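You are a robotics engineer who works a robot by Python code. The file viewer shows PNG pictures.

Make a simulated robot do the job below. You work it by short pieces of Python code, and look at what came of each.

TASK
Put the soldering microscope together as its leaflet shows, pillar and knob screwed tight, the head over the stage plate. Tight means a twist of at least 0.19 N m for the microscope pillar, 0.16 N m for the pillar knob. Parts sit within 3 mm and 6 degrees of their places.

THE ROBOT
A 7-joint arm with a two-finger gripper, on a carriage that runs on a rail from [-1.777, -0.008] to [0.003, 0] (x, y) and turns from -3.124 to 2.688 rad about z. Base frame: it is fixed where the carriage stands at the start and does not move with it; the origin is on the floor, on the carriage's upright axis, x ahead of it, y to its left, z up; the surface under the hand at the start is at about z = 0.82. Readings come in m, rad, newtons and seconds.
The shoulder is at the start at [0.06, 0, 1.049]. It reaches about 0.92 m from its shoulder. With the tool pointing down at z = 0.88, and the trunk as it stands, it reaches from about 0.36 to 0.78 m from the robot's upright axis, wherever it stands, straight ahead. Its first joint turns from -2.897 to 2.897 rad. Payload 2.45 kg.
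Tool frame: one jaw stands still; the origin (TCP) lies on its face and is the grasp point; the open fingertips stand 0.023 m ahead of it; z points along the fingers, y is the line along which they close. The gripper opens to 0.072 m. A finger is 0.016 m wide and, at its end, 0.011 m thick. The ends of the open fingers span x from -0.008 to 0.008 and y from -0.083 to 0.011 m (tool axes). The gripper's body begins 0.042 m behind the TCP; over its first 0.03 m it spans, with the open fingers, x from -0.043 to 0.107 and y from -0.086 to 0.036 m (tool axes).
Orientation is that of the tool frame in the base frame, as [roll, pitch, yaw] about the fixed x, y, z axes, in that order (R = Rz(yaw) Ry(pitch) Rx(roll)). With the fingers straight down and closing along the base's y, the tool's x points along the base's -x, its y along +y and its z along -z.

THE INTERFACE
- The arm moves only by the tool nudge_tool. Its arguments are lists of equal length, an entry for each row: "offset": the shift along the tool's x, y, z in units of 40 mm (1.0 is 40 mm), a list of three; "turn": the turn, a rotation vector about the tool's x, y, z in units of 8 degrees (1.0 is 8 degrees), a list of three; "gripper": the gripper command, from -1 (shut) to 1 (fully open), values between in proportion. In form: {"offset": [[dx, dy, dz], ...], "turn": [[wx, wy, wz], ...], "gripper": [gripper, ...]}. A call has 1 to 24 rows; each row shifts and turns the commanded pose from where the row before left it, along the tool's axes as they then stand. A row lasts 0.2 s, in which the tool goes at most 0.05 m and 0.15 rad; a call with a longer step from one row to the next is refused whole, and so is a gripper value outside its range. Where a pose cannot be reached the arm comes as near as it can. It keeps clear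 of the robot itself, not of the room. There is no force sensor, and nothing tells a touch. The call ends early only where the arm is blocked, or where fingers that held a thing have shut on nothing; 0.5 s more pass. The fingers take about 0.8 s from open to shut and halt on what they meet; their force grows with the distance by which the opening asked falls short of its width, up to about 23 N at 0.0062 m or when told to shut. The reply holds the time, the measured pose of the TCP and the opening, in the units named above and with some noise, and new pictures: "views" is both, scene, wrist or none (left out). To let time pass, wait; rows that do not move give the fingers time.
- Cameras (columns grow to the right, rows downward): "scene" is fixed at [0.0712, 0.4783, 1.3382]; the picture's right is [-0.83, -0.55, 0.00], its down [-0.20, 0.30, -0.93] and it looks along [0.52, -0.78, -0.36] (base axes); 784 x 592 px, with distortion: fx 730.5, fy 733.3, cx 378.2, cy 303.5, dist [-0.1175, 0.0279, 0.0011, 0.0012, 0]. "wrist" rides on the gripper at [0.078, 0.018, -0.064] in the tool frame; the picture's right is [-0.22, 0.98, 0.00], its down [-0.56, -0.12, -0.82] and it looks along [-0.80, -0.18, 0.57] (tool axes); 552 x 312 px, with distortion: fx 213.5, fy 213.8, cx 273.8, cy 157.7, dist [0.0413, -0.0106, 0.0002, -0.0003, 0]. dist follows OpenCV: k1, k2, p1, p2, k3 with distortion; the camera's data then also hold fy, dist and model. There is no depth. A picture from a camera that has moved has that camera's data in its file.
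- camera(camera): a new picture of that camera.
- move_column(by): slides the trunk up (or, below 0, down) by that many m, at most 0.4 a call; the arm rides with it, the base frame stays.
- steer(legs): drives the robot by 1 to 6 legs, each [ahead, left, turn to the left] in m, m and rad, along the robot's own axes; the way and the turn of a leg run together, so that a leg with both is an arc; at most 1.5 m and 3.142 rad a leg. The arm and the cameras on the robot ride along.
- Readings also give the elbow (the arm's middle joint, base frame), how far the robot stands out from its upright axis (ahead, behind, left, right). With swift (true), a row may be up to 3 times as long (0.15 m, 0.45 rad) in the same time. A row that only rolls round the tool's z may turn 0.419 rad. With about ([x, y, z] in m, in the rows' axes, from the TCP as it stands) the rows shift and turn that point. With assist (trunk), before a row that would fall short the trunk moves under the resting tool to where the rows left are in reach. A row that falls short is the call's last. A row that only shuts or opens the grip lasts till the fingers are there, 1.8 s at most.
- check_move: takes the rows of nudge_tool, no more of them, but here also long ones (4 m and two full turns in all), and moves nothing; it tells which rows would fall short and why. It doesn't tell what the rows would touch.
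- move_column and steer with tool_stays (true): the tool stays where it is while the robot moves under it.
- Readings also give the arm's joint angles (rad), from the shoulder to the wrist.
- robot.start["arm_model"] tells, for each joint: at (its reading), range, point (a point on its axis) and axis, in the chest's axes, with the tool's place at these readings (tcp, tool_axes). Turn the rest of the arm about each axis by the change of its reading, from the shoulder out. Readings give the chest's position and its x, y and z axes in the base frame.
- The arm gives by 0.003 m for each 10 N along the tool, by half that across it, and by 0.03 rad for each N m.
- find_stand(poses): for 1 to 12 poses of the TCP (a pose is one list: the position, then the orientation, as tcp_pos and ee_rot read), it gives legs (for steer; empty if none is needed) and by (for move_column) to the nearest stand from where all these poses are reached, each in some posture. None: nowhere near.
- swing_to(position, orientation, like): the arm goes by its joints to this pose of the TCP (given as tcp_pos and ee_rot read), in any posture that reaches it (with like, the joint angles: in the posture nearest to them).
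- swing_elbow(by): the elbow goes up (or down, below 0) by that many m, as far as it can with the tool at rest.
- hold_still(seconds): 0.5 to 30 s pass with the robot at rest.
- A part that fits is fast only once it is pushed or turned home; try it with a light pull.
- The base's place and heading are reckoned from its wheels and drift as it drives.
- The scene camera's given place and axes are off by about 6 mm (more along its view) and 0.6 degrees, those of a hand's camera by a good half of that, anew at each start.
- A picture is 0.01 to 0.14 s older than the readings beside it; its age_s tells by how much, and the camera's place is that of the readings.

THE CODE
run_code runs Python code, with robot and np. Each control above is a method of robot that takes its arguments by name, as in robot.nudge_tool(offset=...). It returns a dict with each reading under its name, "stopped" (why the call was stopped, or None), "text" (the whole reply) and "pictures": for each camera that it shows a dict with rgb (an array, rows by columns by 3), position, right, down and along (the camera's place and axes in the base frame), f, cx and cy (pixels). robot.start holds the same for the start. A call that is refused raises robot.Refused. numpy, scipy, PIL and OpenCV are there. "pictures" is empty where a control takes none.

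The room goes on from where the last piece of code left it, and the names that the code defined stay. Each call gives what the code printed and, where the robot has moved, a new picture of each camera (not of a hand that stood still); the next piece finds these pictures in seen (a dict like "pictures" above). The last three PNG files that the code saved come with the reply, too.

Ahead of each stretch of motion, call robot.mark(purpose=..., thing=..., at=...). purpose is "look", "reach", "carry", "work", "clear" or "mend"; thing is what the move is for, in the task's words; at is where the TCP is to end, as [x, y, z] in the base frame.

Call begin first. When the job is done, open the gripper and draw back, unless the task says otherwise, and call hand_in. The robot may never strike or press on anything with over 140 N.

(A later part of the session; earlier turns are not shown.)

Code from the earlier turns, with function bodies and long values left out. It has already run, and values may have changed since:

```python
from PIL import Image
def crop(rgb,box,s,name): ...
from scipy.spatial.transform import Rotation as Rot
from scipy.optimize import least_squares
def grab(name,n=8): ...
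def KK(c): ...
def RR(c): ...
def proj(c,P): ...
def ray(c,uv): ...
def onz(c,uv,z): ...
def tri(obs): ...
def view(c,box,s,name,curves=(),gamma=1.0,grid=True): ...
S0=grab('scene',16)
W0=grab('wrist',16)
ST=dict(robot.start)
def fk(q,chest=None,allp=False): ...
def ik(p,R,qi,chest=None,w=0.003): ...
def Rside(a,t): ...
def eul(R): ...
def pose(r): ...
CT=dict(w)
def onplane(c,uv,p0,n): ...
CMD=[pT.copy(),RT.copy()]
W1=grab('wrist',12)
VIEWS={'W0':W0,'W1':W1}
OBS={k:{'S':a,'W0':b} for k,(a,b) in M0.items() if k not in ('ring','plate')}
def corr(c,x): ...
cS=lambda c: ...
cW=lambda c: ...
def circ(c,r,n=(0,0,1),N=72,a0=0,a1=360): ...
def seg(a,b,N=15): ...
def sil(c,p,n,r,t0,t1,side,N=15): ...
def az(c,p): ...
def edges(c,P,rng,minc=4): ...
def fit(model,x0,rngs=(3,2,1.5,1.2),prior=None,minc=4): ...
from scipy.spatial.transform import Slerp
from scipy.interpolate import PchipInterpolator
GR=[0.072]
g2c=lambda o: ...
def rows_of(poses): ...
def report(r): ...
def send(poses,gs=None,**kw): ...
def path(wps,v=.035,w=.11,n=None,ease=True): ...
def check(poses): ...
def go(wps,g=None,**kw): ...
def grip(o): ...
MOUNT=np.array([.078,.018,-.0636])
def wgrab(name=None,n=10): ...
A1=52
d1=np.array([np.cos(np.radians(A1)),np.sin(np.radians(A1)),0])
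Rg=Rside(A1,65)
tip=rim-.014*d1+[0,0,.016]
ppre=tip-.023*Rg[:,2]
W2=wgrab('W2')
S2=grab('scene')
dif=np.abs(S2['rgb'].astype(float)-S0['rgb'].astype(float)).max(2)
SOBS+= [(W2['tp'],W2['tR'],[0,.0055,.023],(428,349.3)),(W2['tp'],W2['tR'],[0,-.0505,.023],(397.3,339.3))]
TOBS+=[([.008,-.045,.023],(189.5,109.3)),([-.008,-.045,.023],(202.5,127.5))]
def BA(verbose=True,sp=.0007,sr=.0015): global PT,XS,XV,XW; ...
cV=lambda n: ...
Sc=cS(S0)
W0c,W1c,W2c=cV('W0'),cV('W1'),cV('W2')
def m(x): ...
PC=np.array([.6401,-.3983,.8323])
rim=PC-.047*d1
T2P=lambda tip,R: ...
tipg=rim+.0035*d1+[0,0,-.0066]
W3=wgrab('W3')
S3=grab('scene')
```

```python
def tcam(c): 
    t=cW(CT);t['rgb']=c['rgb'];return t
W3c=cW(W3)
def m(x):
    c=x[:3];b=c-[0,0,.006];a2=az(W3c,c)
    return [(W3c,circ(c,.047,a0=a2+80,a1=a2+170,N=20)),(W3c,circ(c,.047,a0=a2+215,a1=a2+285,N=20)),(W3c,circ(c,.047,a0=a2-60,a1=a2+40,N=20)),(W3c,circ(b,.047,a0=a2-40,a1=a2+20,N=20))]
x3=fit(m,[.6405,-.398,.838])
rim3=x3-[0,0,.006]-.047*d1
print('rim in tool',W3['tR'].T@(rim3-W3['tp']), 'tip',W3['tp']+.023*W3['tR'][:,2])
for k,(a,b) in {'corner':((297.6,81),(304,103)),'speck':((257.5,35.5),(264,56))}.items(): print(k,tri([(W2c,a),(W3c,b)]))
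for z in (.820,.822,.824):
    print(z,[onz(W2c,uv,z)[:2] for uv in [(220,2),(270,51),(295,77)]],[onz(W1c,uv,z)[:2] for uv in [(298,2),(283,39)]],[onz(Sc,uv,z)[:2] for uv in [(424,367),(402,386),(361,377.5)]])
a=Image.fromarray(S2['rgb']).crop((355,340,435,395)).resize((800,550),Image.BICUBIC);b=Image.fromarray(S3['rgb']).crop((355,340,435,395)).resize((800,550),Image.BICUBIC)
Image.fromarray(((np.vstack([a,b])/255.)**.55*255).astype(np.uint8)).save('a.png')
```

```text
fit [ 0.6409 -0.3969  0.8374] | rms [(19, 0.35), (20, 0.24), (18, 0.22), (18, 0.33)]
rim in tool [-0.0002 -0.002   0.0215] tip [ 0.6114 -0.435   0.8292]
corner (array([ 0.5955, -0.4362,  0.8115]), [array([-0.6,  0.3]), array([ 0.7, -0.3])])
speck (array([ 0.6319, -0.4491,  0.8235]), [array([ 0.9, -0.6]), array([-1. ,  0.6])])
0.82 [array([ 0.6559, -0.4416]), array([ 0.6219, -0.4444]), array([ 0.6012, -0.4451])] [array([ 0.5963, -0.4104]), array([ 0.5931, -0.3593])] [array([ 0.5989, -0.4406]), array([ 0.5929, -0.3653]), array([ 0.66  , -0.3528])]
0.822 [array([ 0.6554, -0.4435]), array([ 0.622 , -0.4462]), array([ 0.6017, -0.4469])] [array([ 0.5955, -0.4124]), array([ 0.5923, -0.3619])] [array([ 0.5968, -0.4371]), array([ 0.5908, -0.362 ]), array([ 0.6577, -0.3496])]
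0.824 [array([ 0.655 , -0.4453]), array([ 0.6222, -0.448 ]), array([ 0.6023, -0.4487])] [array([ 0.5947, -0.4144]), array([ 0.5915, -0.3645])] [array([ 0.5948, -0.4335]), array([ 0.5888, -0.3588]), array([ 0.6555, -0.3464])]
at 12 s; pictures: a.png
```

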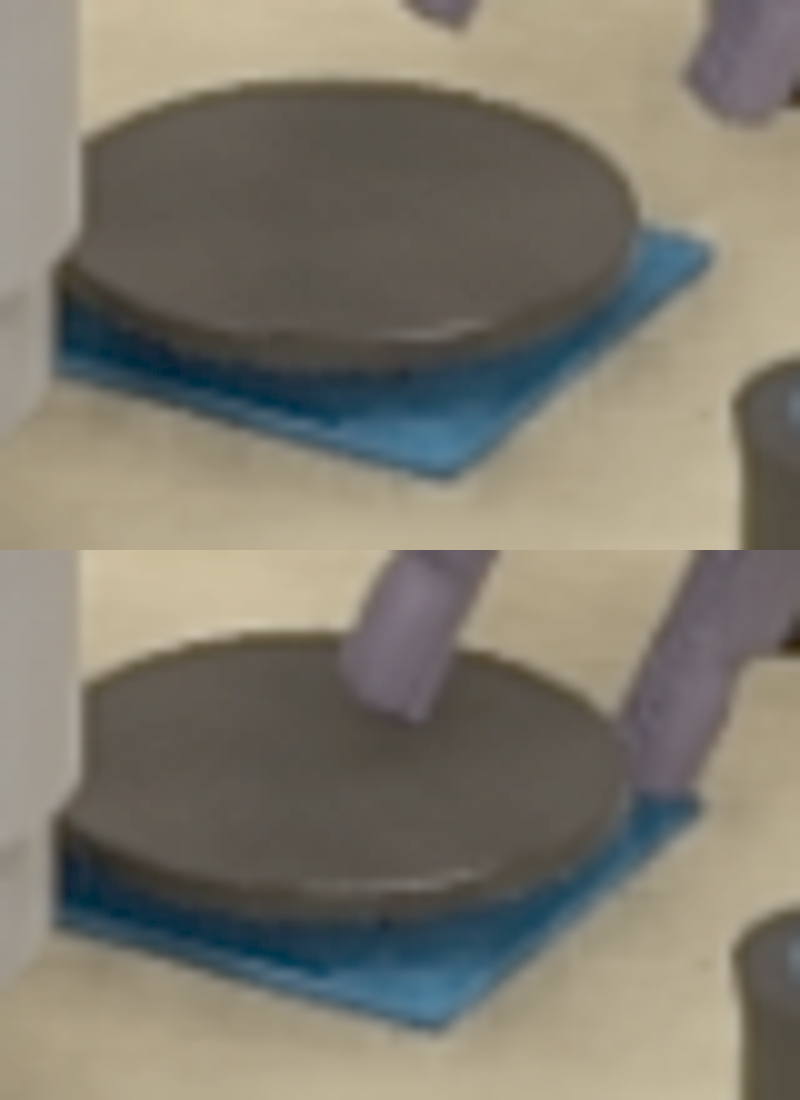

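```python
PC=np.array([.6410,-.3970,.832])
dv=lambda a: np.array([np.cos(np.radians(a)),np.sin(np.radians(a)),0])
def tp(a,t,rad,z,C=None):
    C=PC if C is None else C
    R=Rside(a,t);p=C-rad*dv(a);p[2]=z;return (T2P(p,R),R)
A1=10;TG=57;zt=.8197+.011*np.cos(np.radians(TG));radg=.047-(.832-zt)/np.tan(np.radians(TG))-.0005
print(zt,radg)
ps=[tp(52,65,.050,.832),tp(47,64,.055,.834),tp(40,62.5,.057,.834),tp(33,61,.057,.834),tp(26,59.5,.057,.834),tp(19,58,.056,.833),tp(13,57.3,.054,.831),tp(10,TG,.050,zt+.0018),tp(10,TG,.045,zt+.0005),tp(10,TG,radg,zt)]
print(check(ps))
robot.mark(purpose='reach',thing='stage plate',at=ps[-1][0].tolist())
r=send(ps,[.033]*len(ps))
W4=wgrab('W4');S4=grab('scene');W4c=cW(W4)
def mplate(cc):
    def m(x):
        c=x[:3];b=c-[0,0,.006];a2=az(cc,c)
        return [(cc,circ(c,.047,a0=a2+80,a1=a2+160,N=20)),(cc,circ(c,.047,a0=a2+225,a1=a2+275,N=20)),(cc,circ(c,.047,a0=a2-50,a1=a2+40,N=20)),(cc,circ(b,.047,a0=a2-35,a1=a2+20,N=20))]
    return m
x4=fit(mplate(W4c),PC+[0,0,.006],rngs=(5,3,2,1.5))
print('rim in tool',W4['tR'].T@(x4-[0,0,.006]-.047*dv(A1)-W4['tp']), 'tip',W4['tp']+.023*W4['tR'][:,2])
view(W4c,(100,0,360,210),5,'a.png',[circ(x4,.047),circ(x4-[0,0,.006],.047)],gamma=.6)
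view(cS(S4),(345,290,465,400),10,'b.png',gamma=.7)
```

```text
0.8256910293851653 0.04240290657746637
every row is in reach
stop None | p [ 0.5862 -0.4075  0.846 ] err mm [-0.7 -1.   1. ] rot err [ 0.0017  0.0017 -0.0017] open 0.0328 
 q [0.789, 1.031, 0.017, 1.421, 0.803, 0.639, 2.784] chest 1.0483 t 14.6
cam-derived tcp err [ 0.2  0.  -0.5] [ 0.0016  0.0023 -0.0015]
fit [ 0.6432 -0.3963  0.8371] | rms [(20, 0.28), (17, 0.47), (4, 1.34), (18, 0.35)]
rim in tool [-0.0007 -0.0012  0.0176] tip [ 0.5989 -0.4048  0.8259]
at 15 s; pictures: scene, wrist, a.png, b.png
```

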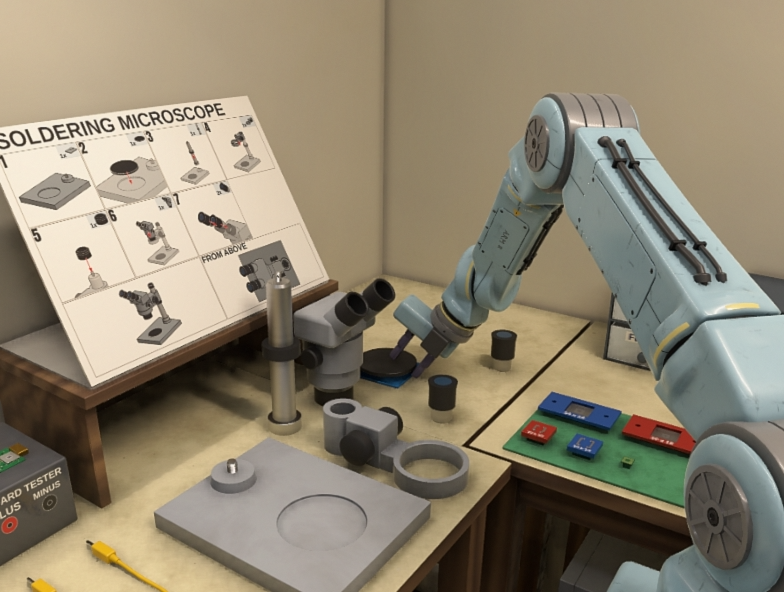

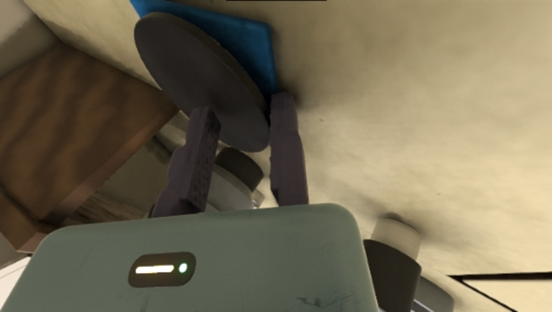

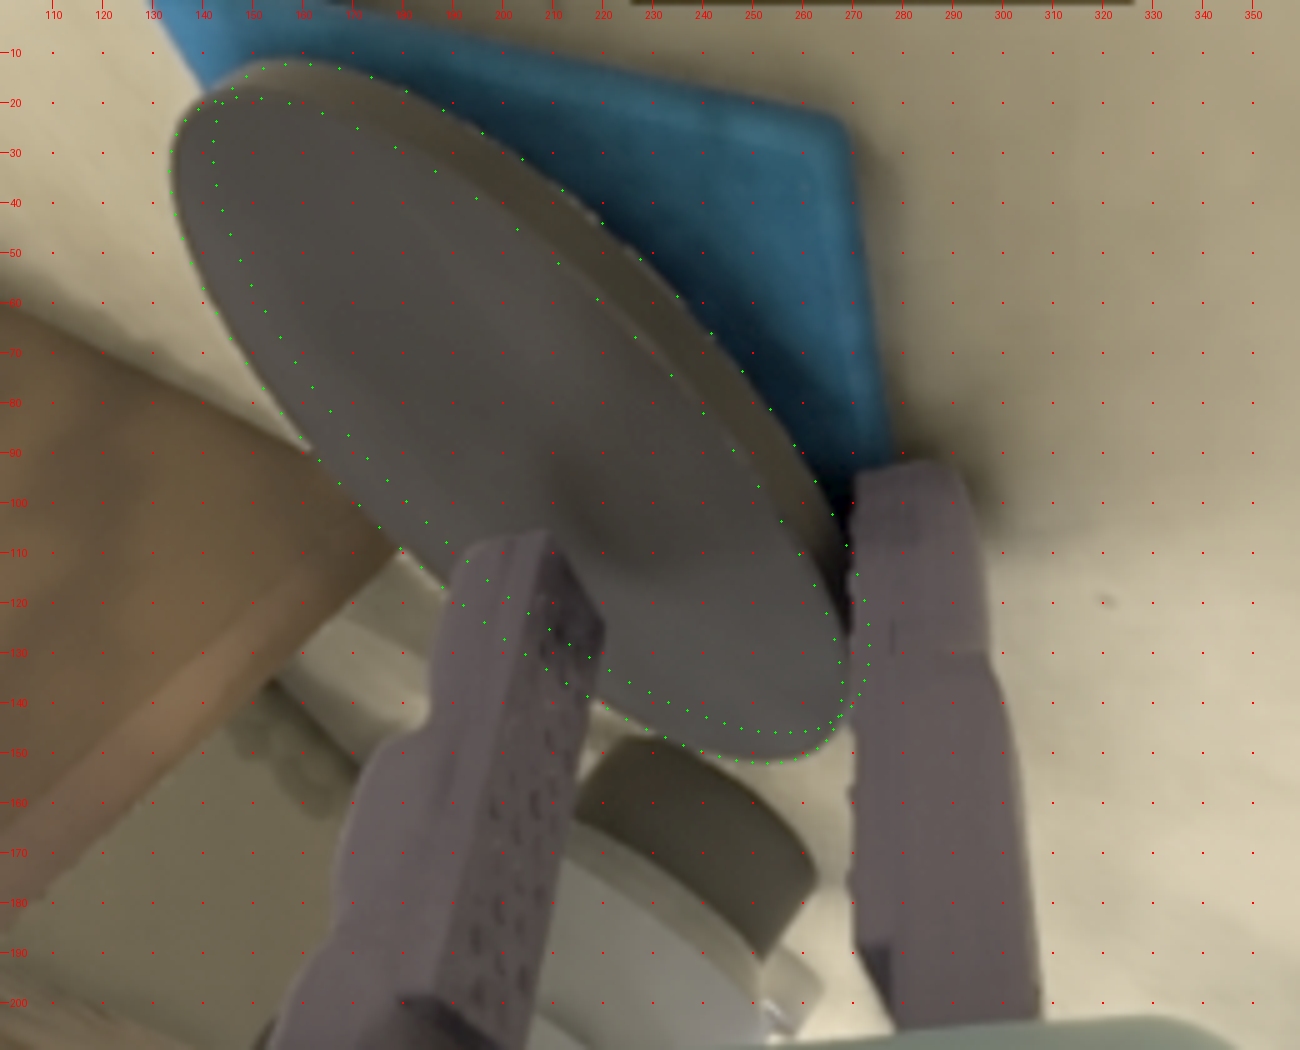

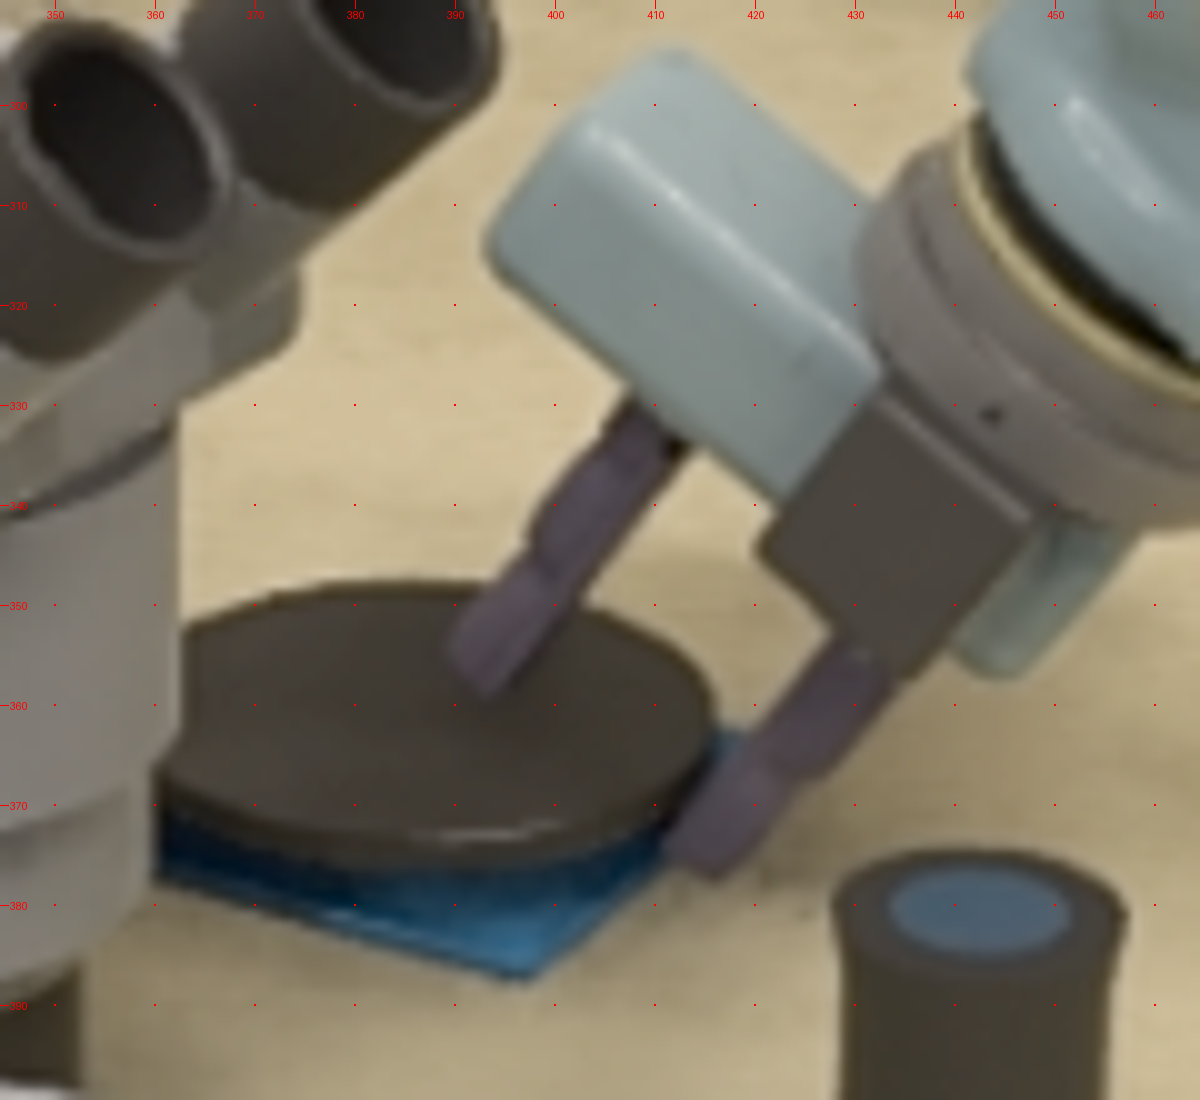

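```python
tip0=CMD[0]+.023*CMD[1][:,2]
def arc(th,t,up=0):
    th=np.radians(th);R=Rside(A1,t);return (T2P(tip0+.088*(1-np.cos(th))*dv(A1)+[0,0,.085*np.sin(th)+up],R),R)
r=grip(0.0)
robot.mark(purpose='carry',thing='stage plate',at=[.43,-.03,.87])
r=send([arc(3,57),arc(8,56),arc(14,54.5),arc(20,53)])
W5=wgrab();S5=grab('scene')
view(W5,(100,0,360,210),5,'a.png',gamma=.6)
view(S5,(345,270,465,400),9,'b.png',gamma=.7)
```

```text
stop None | p [ 0.5875 -0.406   0.8479] err mm [0.6 0.5 2.9] rot err [ 0.0005 -0.0087 -0.0017] open 0.0184 
 q [0.796, 1.03, 0.03, 1.424, 0.813, 0.63, 2.772] chest 1.0483 t 15.4
stop None | p [ 0.5907 -0.4044  0.8724] err mm [-0.1  1.4 -0.7] rot err [ 0.0023 -0.0014  0.0003] open 0.0097 
 q [0.833, 0.991, 0.075, 1.445, 0.853, 0.641, 2.721] chest 1.0482 t 16.7
cam-derived tcp err [1.7 1.1 0.2] [ 0.003  -0.005   0.0013]
at 17 s; pictures: scene, wrist, a.png, b.png
```

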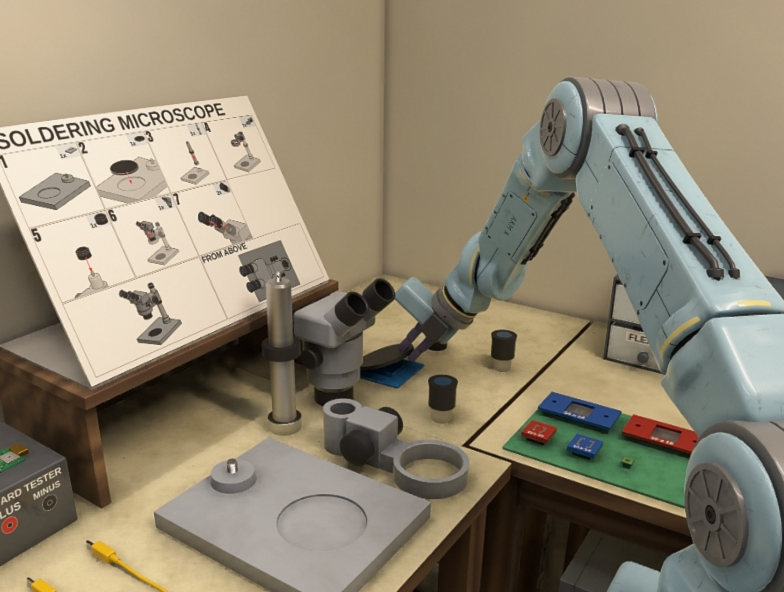

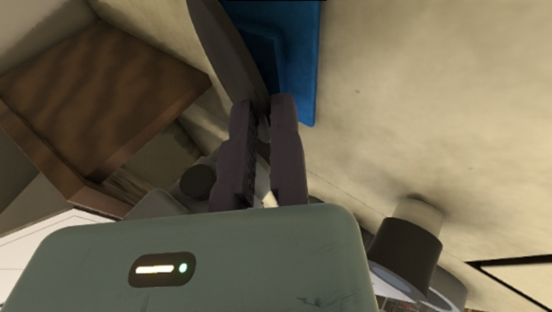

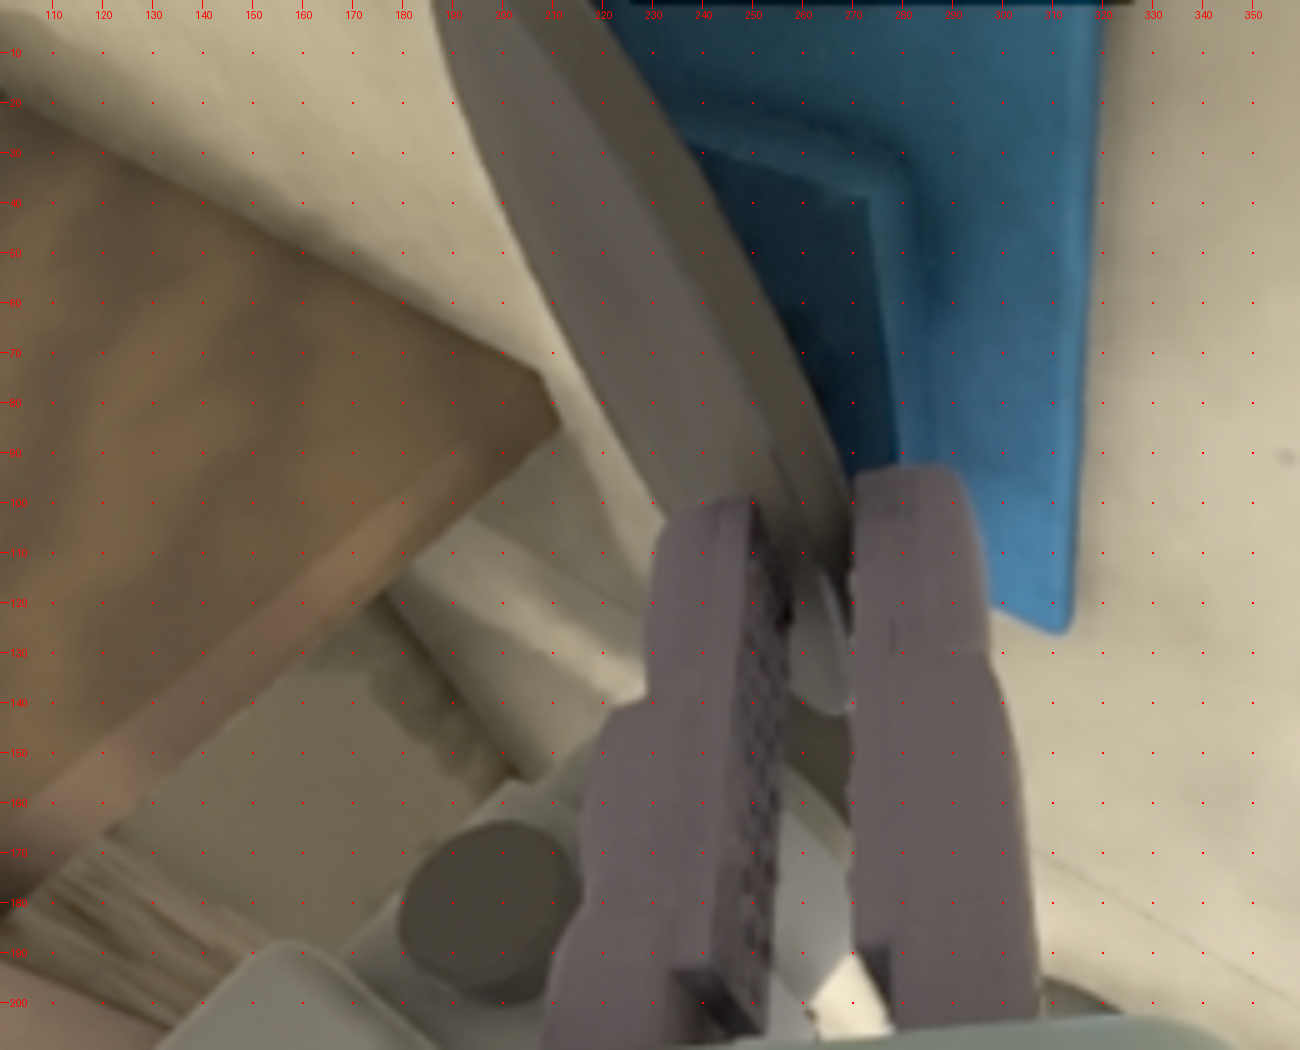

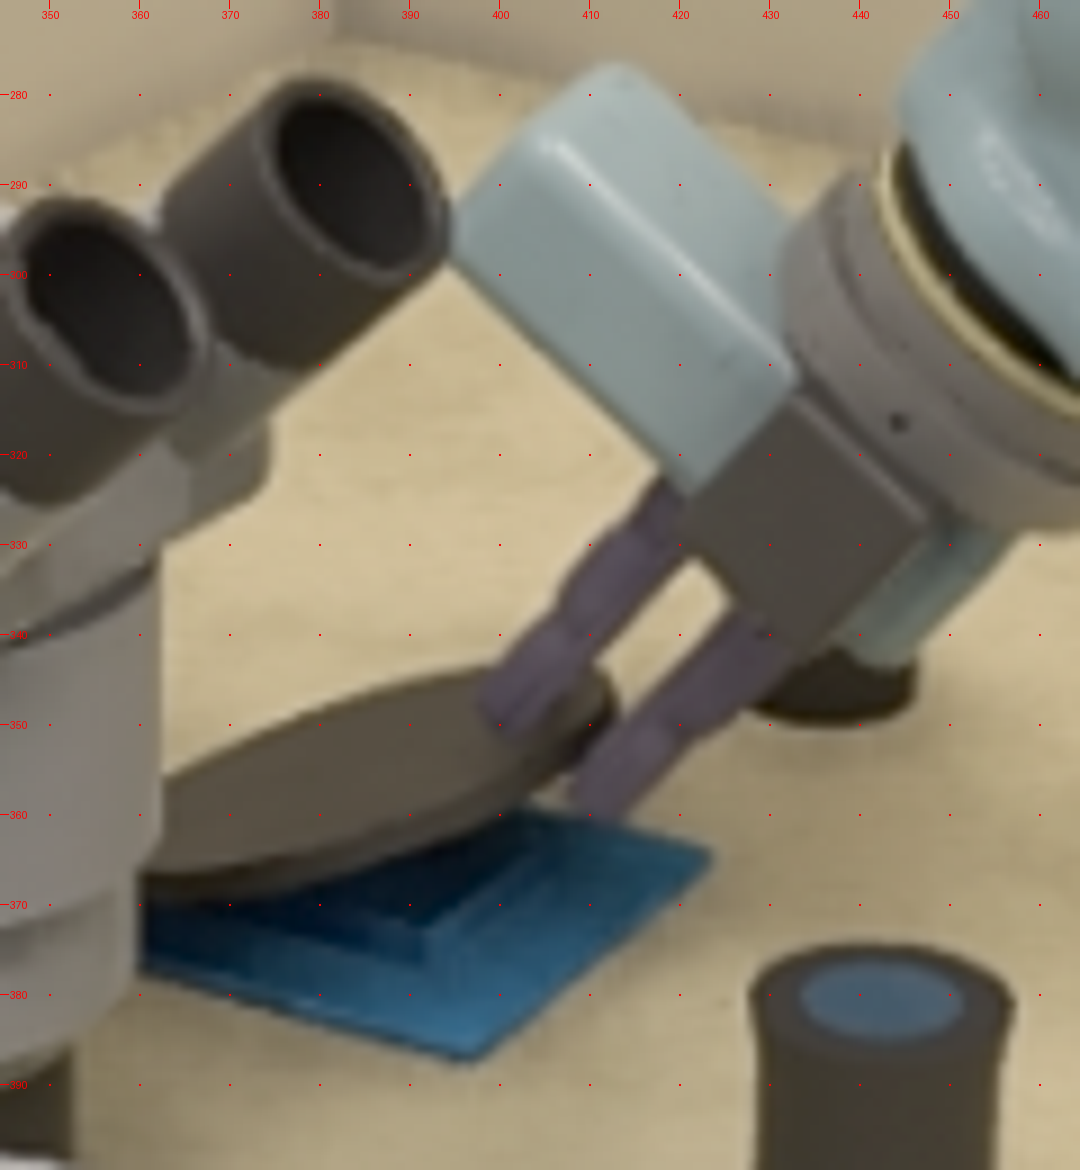

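```python
ps=[arc(26,52),arc(34,51),arc(42,50),arc(49,50),arc(50,50,.012)]
ps.append((ps[-1][0]+[-.008,-.003,.018],ps[-1][1]));ps.append((ps[-1][0]+[-.012,-.004,.012],ps[-1][1]))
r=send(ps)
W6=wgrab();S6=grab('scene')
view(W6,(160,0,360,210),5.5,'a.png',gamma=.6)
view(S6,(335,240,475,390),8,'b.png',gamma=.7)
```

```text
stop None | p [ 0.5952 -0.4082  0.9522] err mm [-0.4  0.3  1.8] rot err [ 0.0024 -0.0021  0.0003] open 0.0058 
 q [0.815, 0.873, 0.031, 1.438, 0.803, 0.763, 2.775] chest 1.0482 t 18.6
cam-derived tcp err [1.3 0.6 0. ] [ 0.0032 -0.0032 -0.0007]
at 19 s; pictures: scene, wrist, a.png, b.png
```

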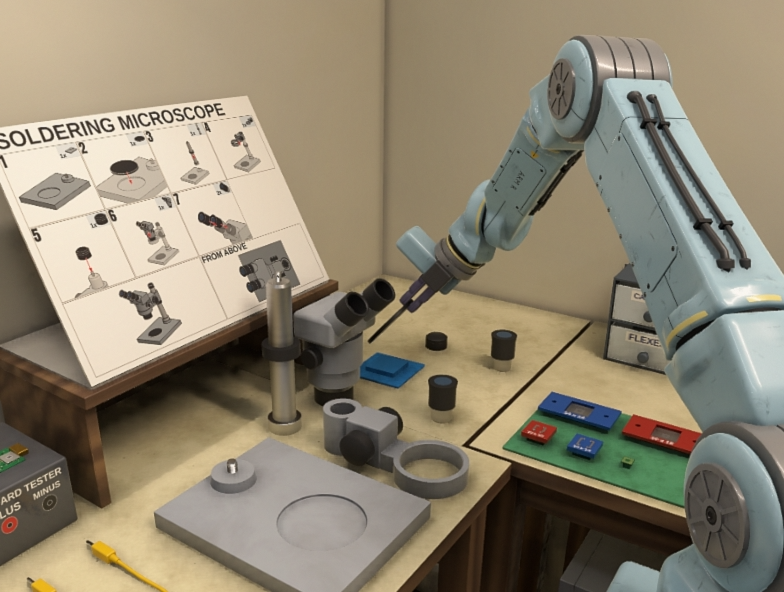

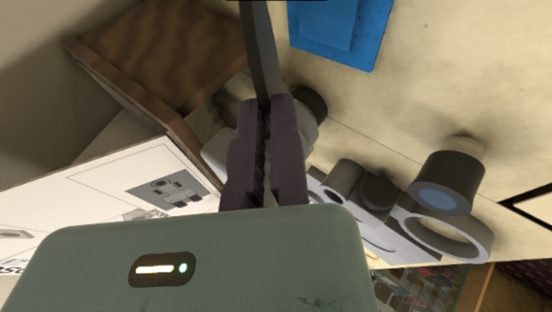

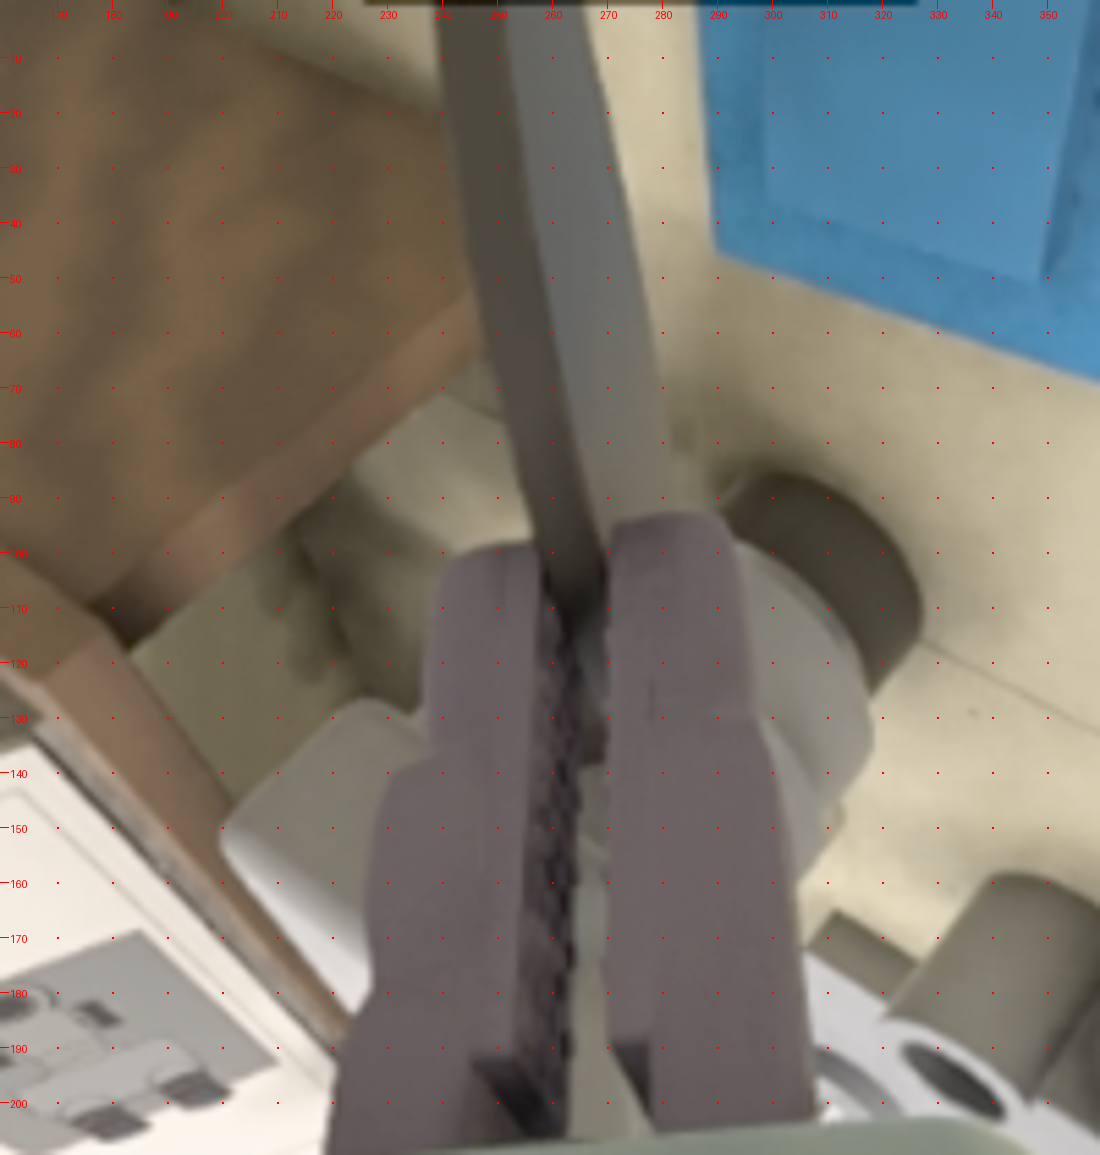

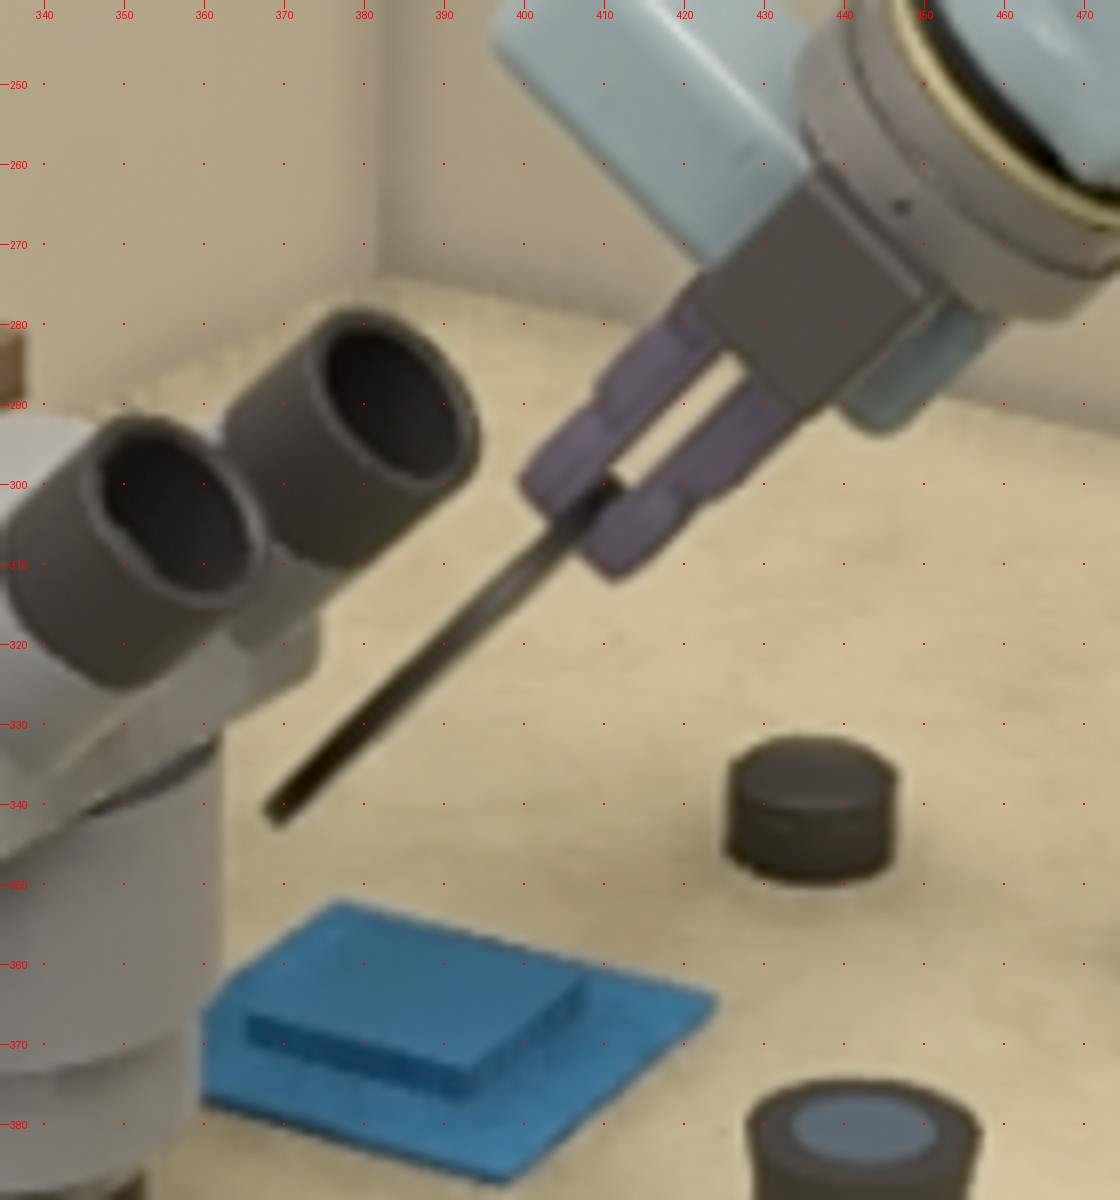

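```python
def m(x):
    c=np.array([x[0],x[1],x[3]]);a=az(Sc,c);a0=az(W0c,c);b=c-[0,0,x[4]]
    return [(Sc,circ(c,x[2],a0=a+130,a1=a+230,N=30)),(Sc,circ(b,x[2],a0=a+140,a1=a+220,N=30)),(Sc,circ(c,x[2],a0=a-85,a1=a+85,N=40))]
xr=fit(m,[.478,-.021,.0485,.8403,.003],rngs=(1.2,1.2,1,1),prior=lambda x:np.array([(x[3]-.8403)*1e5]),minc=1.5)
view(Sc,(265,480,380,565),11,'a.png',[P for c,P in m(xr)])
def mb(x):
    c=np.array([x[0],x[1],x[2]]);a=az(Sc,c);b=np.array([x[0],x[1],.8403])
    return [(Sc,circ(c,x[3],a0=a-85,a1=a+70,N=30)),(Sc,circ(b,x[4],a0=a-70,a1=a+70,N=30)),(Sc,circ(c,x[3],a0=a-150,a1=a-100,N=10))]
xb=fit(mb,[.608,-.021,.853,.024,.026])
view(Sc,(200,450,265,500),16,'b.png',[P for c,P in mb(xb)]+[circ([xb[0],xb[1],.8655],.005,N=20)])
view(W6,(0,100,276,312),5,'c.png')
```

```text
fit [ 0.4773 -0.0211  0.0483  0.8403  0.0029] | rms [(30, 0.08), (30, 0.11), (40, 0.16)]
fit [ 0.6076 -0.0209  0.8525  0.025   0.0267] | rms [(29, 0.1), (30, 0.11), (10, 0.08)]
at 19 s; pictures: a.png, b.png, c.png
```

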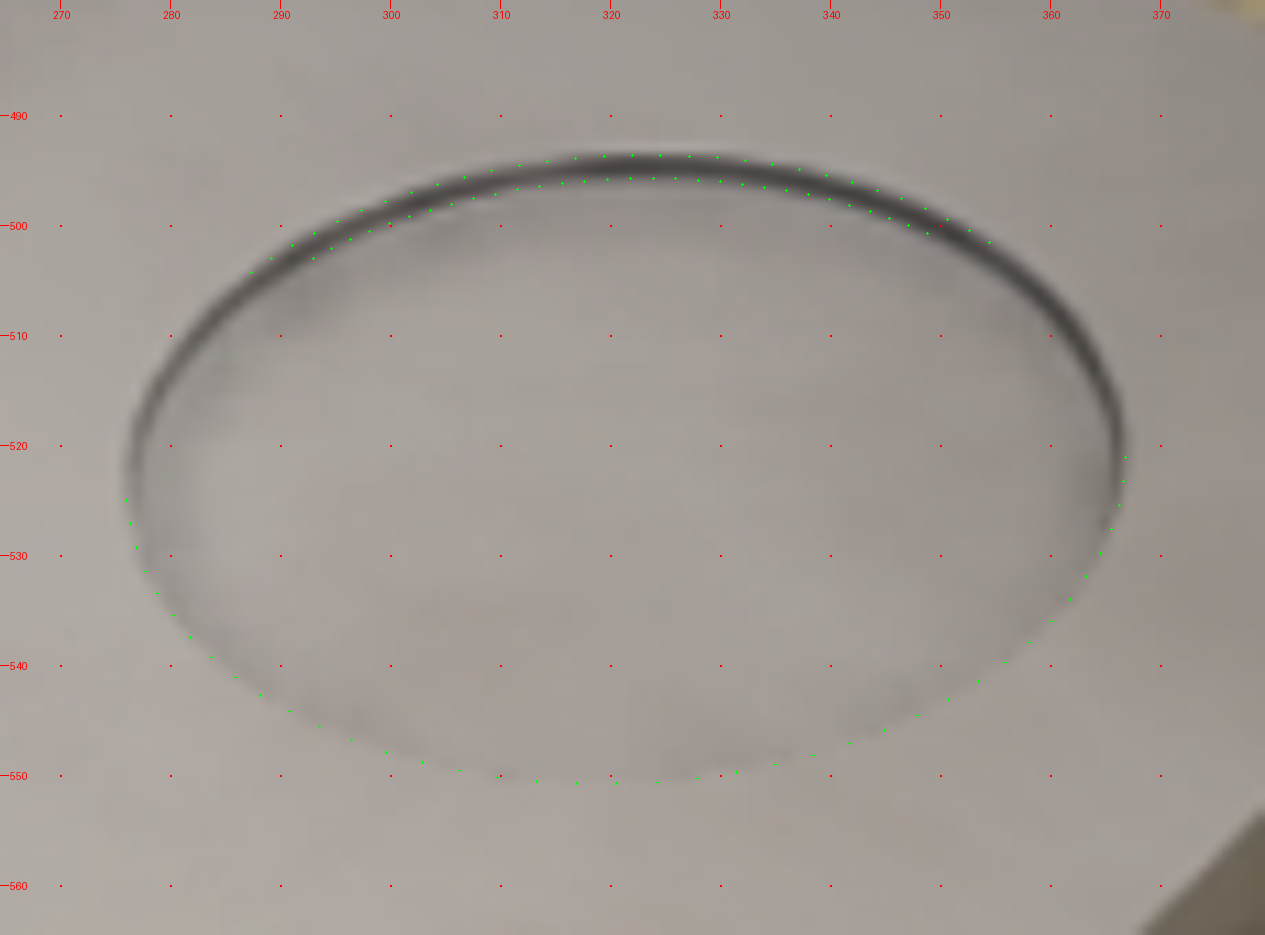

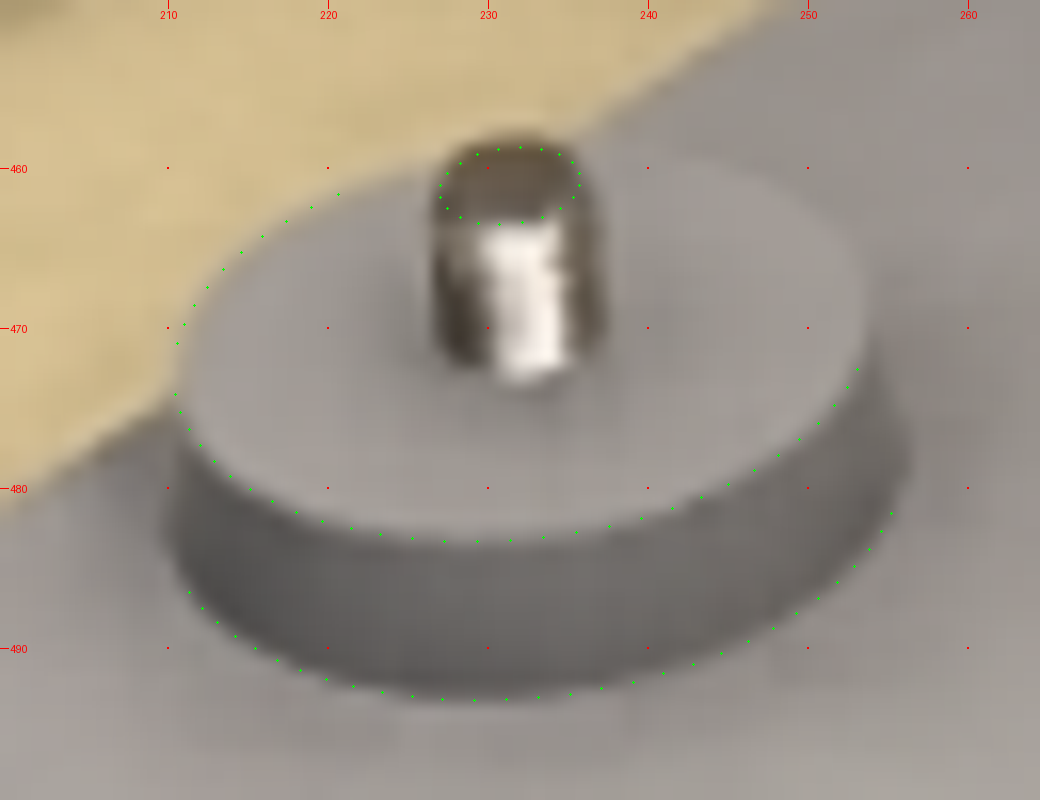

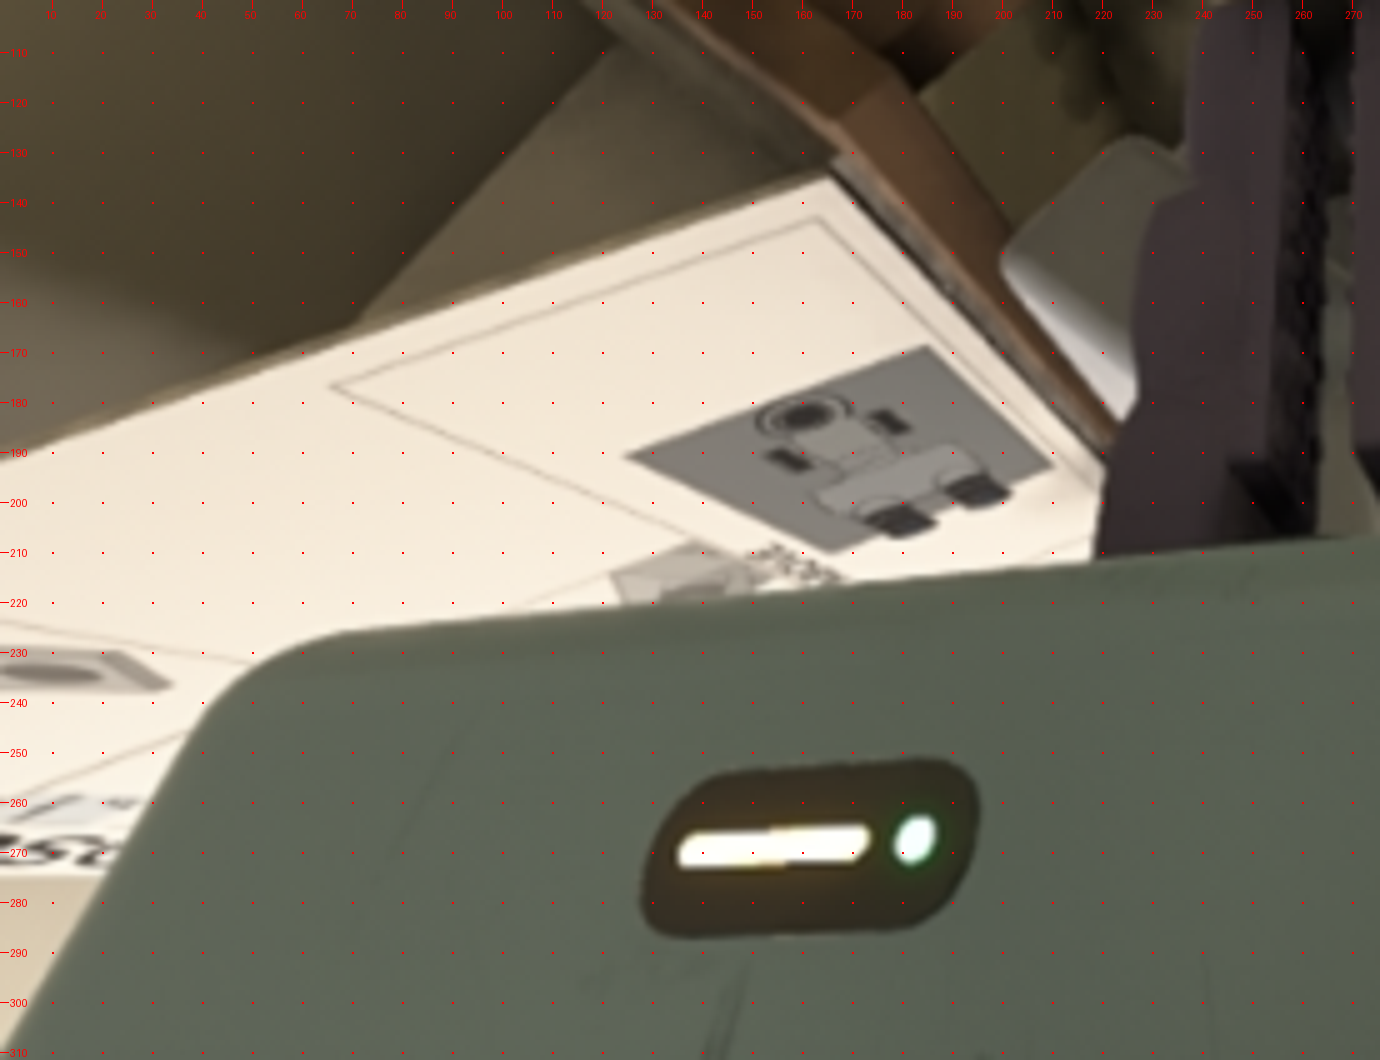

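```python
VIEWS['W6']=W6
for k,uv in {'l1':(124,190.8),'l2':(185,168.3),'l3':(210.7,192.8),'l4':(165.8,210.3),'l5':(162.8,142.7),'bore':(333,196),'baseB':(306.3,172.5)}.items(): OBS[k]['W6']=uv
RC=np.array([.4773,-.0211,.8374]);A2=40;R2=Rside(A2,45)
foot=RC+.042*dv(A2)
pf=foot-.111*R2[:,2]+[0,0,.012]
robot.mark(purpose='carry',thing='stage plate',at=pf.tolist())
r=go([([.505,-.40,.995],Rside(14,50)),([.447,-.31,1.0],Rside(22,49)),([.447,-.14,.985],Rside(35,46)),(pf,R2)],v=.028)
W7=wgrab('W7');S7=grab('scene')
def platec(c,x=(0,.064)):
    cen=c['tp']+c['tR']@np.array([x[0],0,x[1]]);n=c['tR'][:,1]
    return [circ(cen,.047,n),circ(cen-.006*n,.047,n)]
view(cS(S7),(255,400,400,565),8,'a.png',platec(W7)+[circ(RC+[0,0,.003],.0483)])
view(cW(W7),(0,0,552,312),2.6,'b.png',platec(W7)+[circ(RC+[0,0,.003],.0483)])
```

```text
stop None | p [ 0.4495 -0.0464  0.9271] err mm [ 0.2 -1.8 -0.8] rot err [ 0.0042 -0.0019  0.0007] open 0.0058 
 q [0.777, 0.597, 0.435, 2.484, 1.878, 0.613, 1.396] chest 1.0487 t 22.8
cam-derived tcp err [ 1.8 -0.3 -0.6] [ 0.0044 -0.0032  0.0006]
at 23 s; pictures: scene, wrist, a.png, b.png
```

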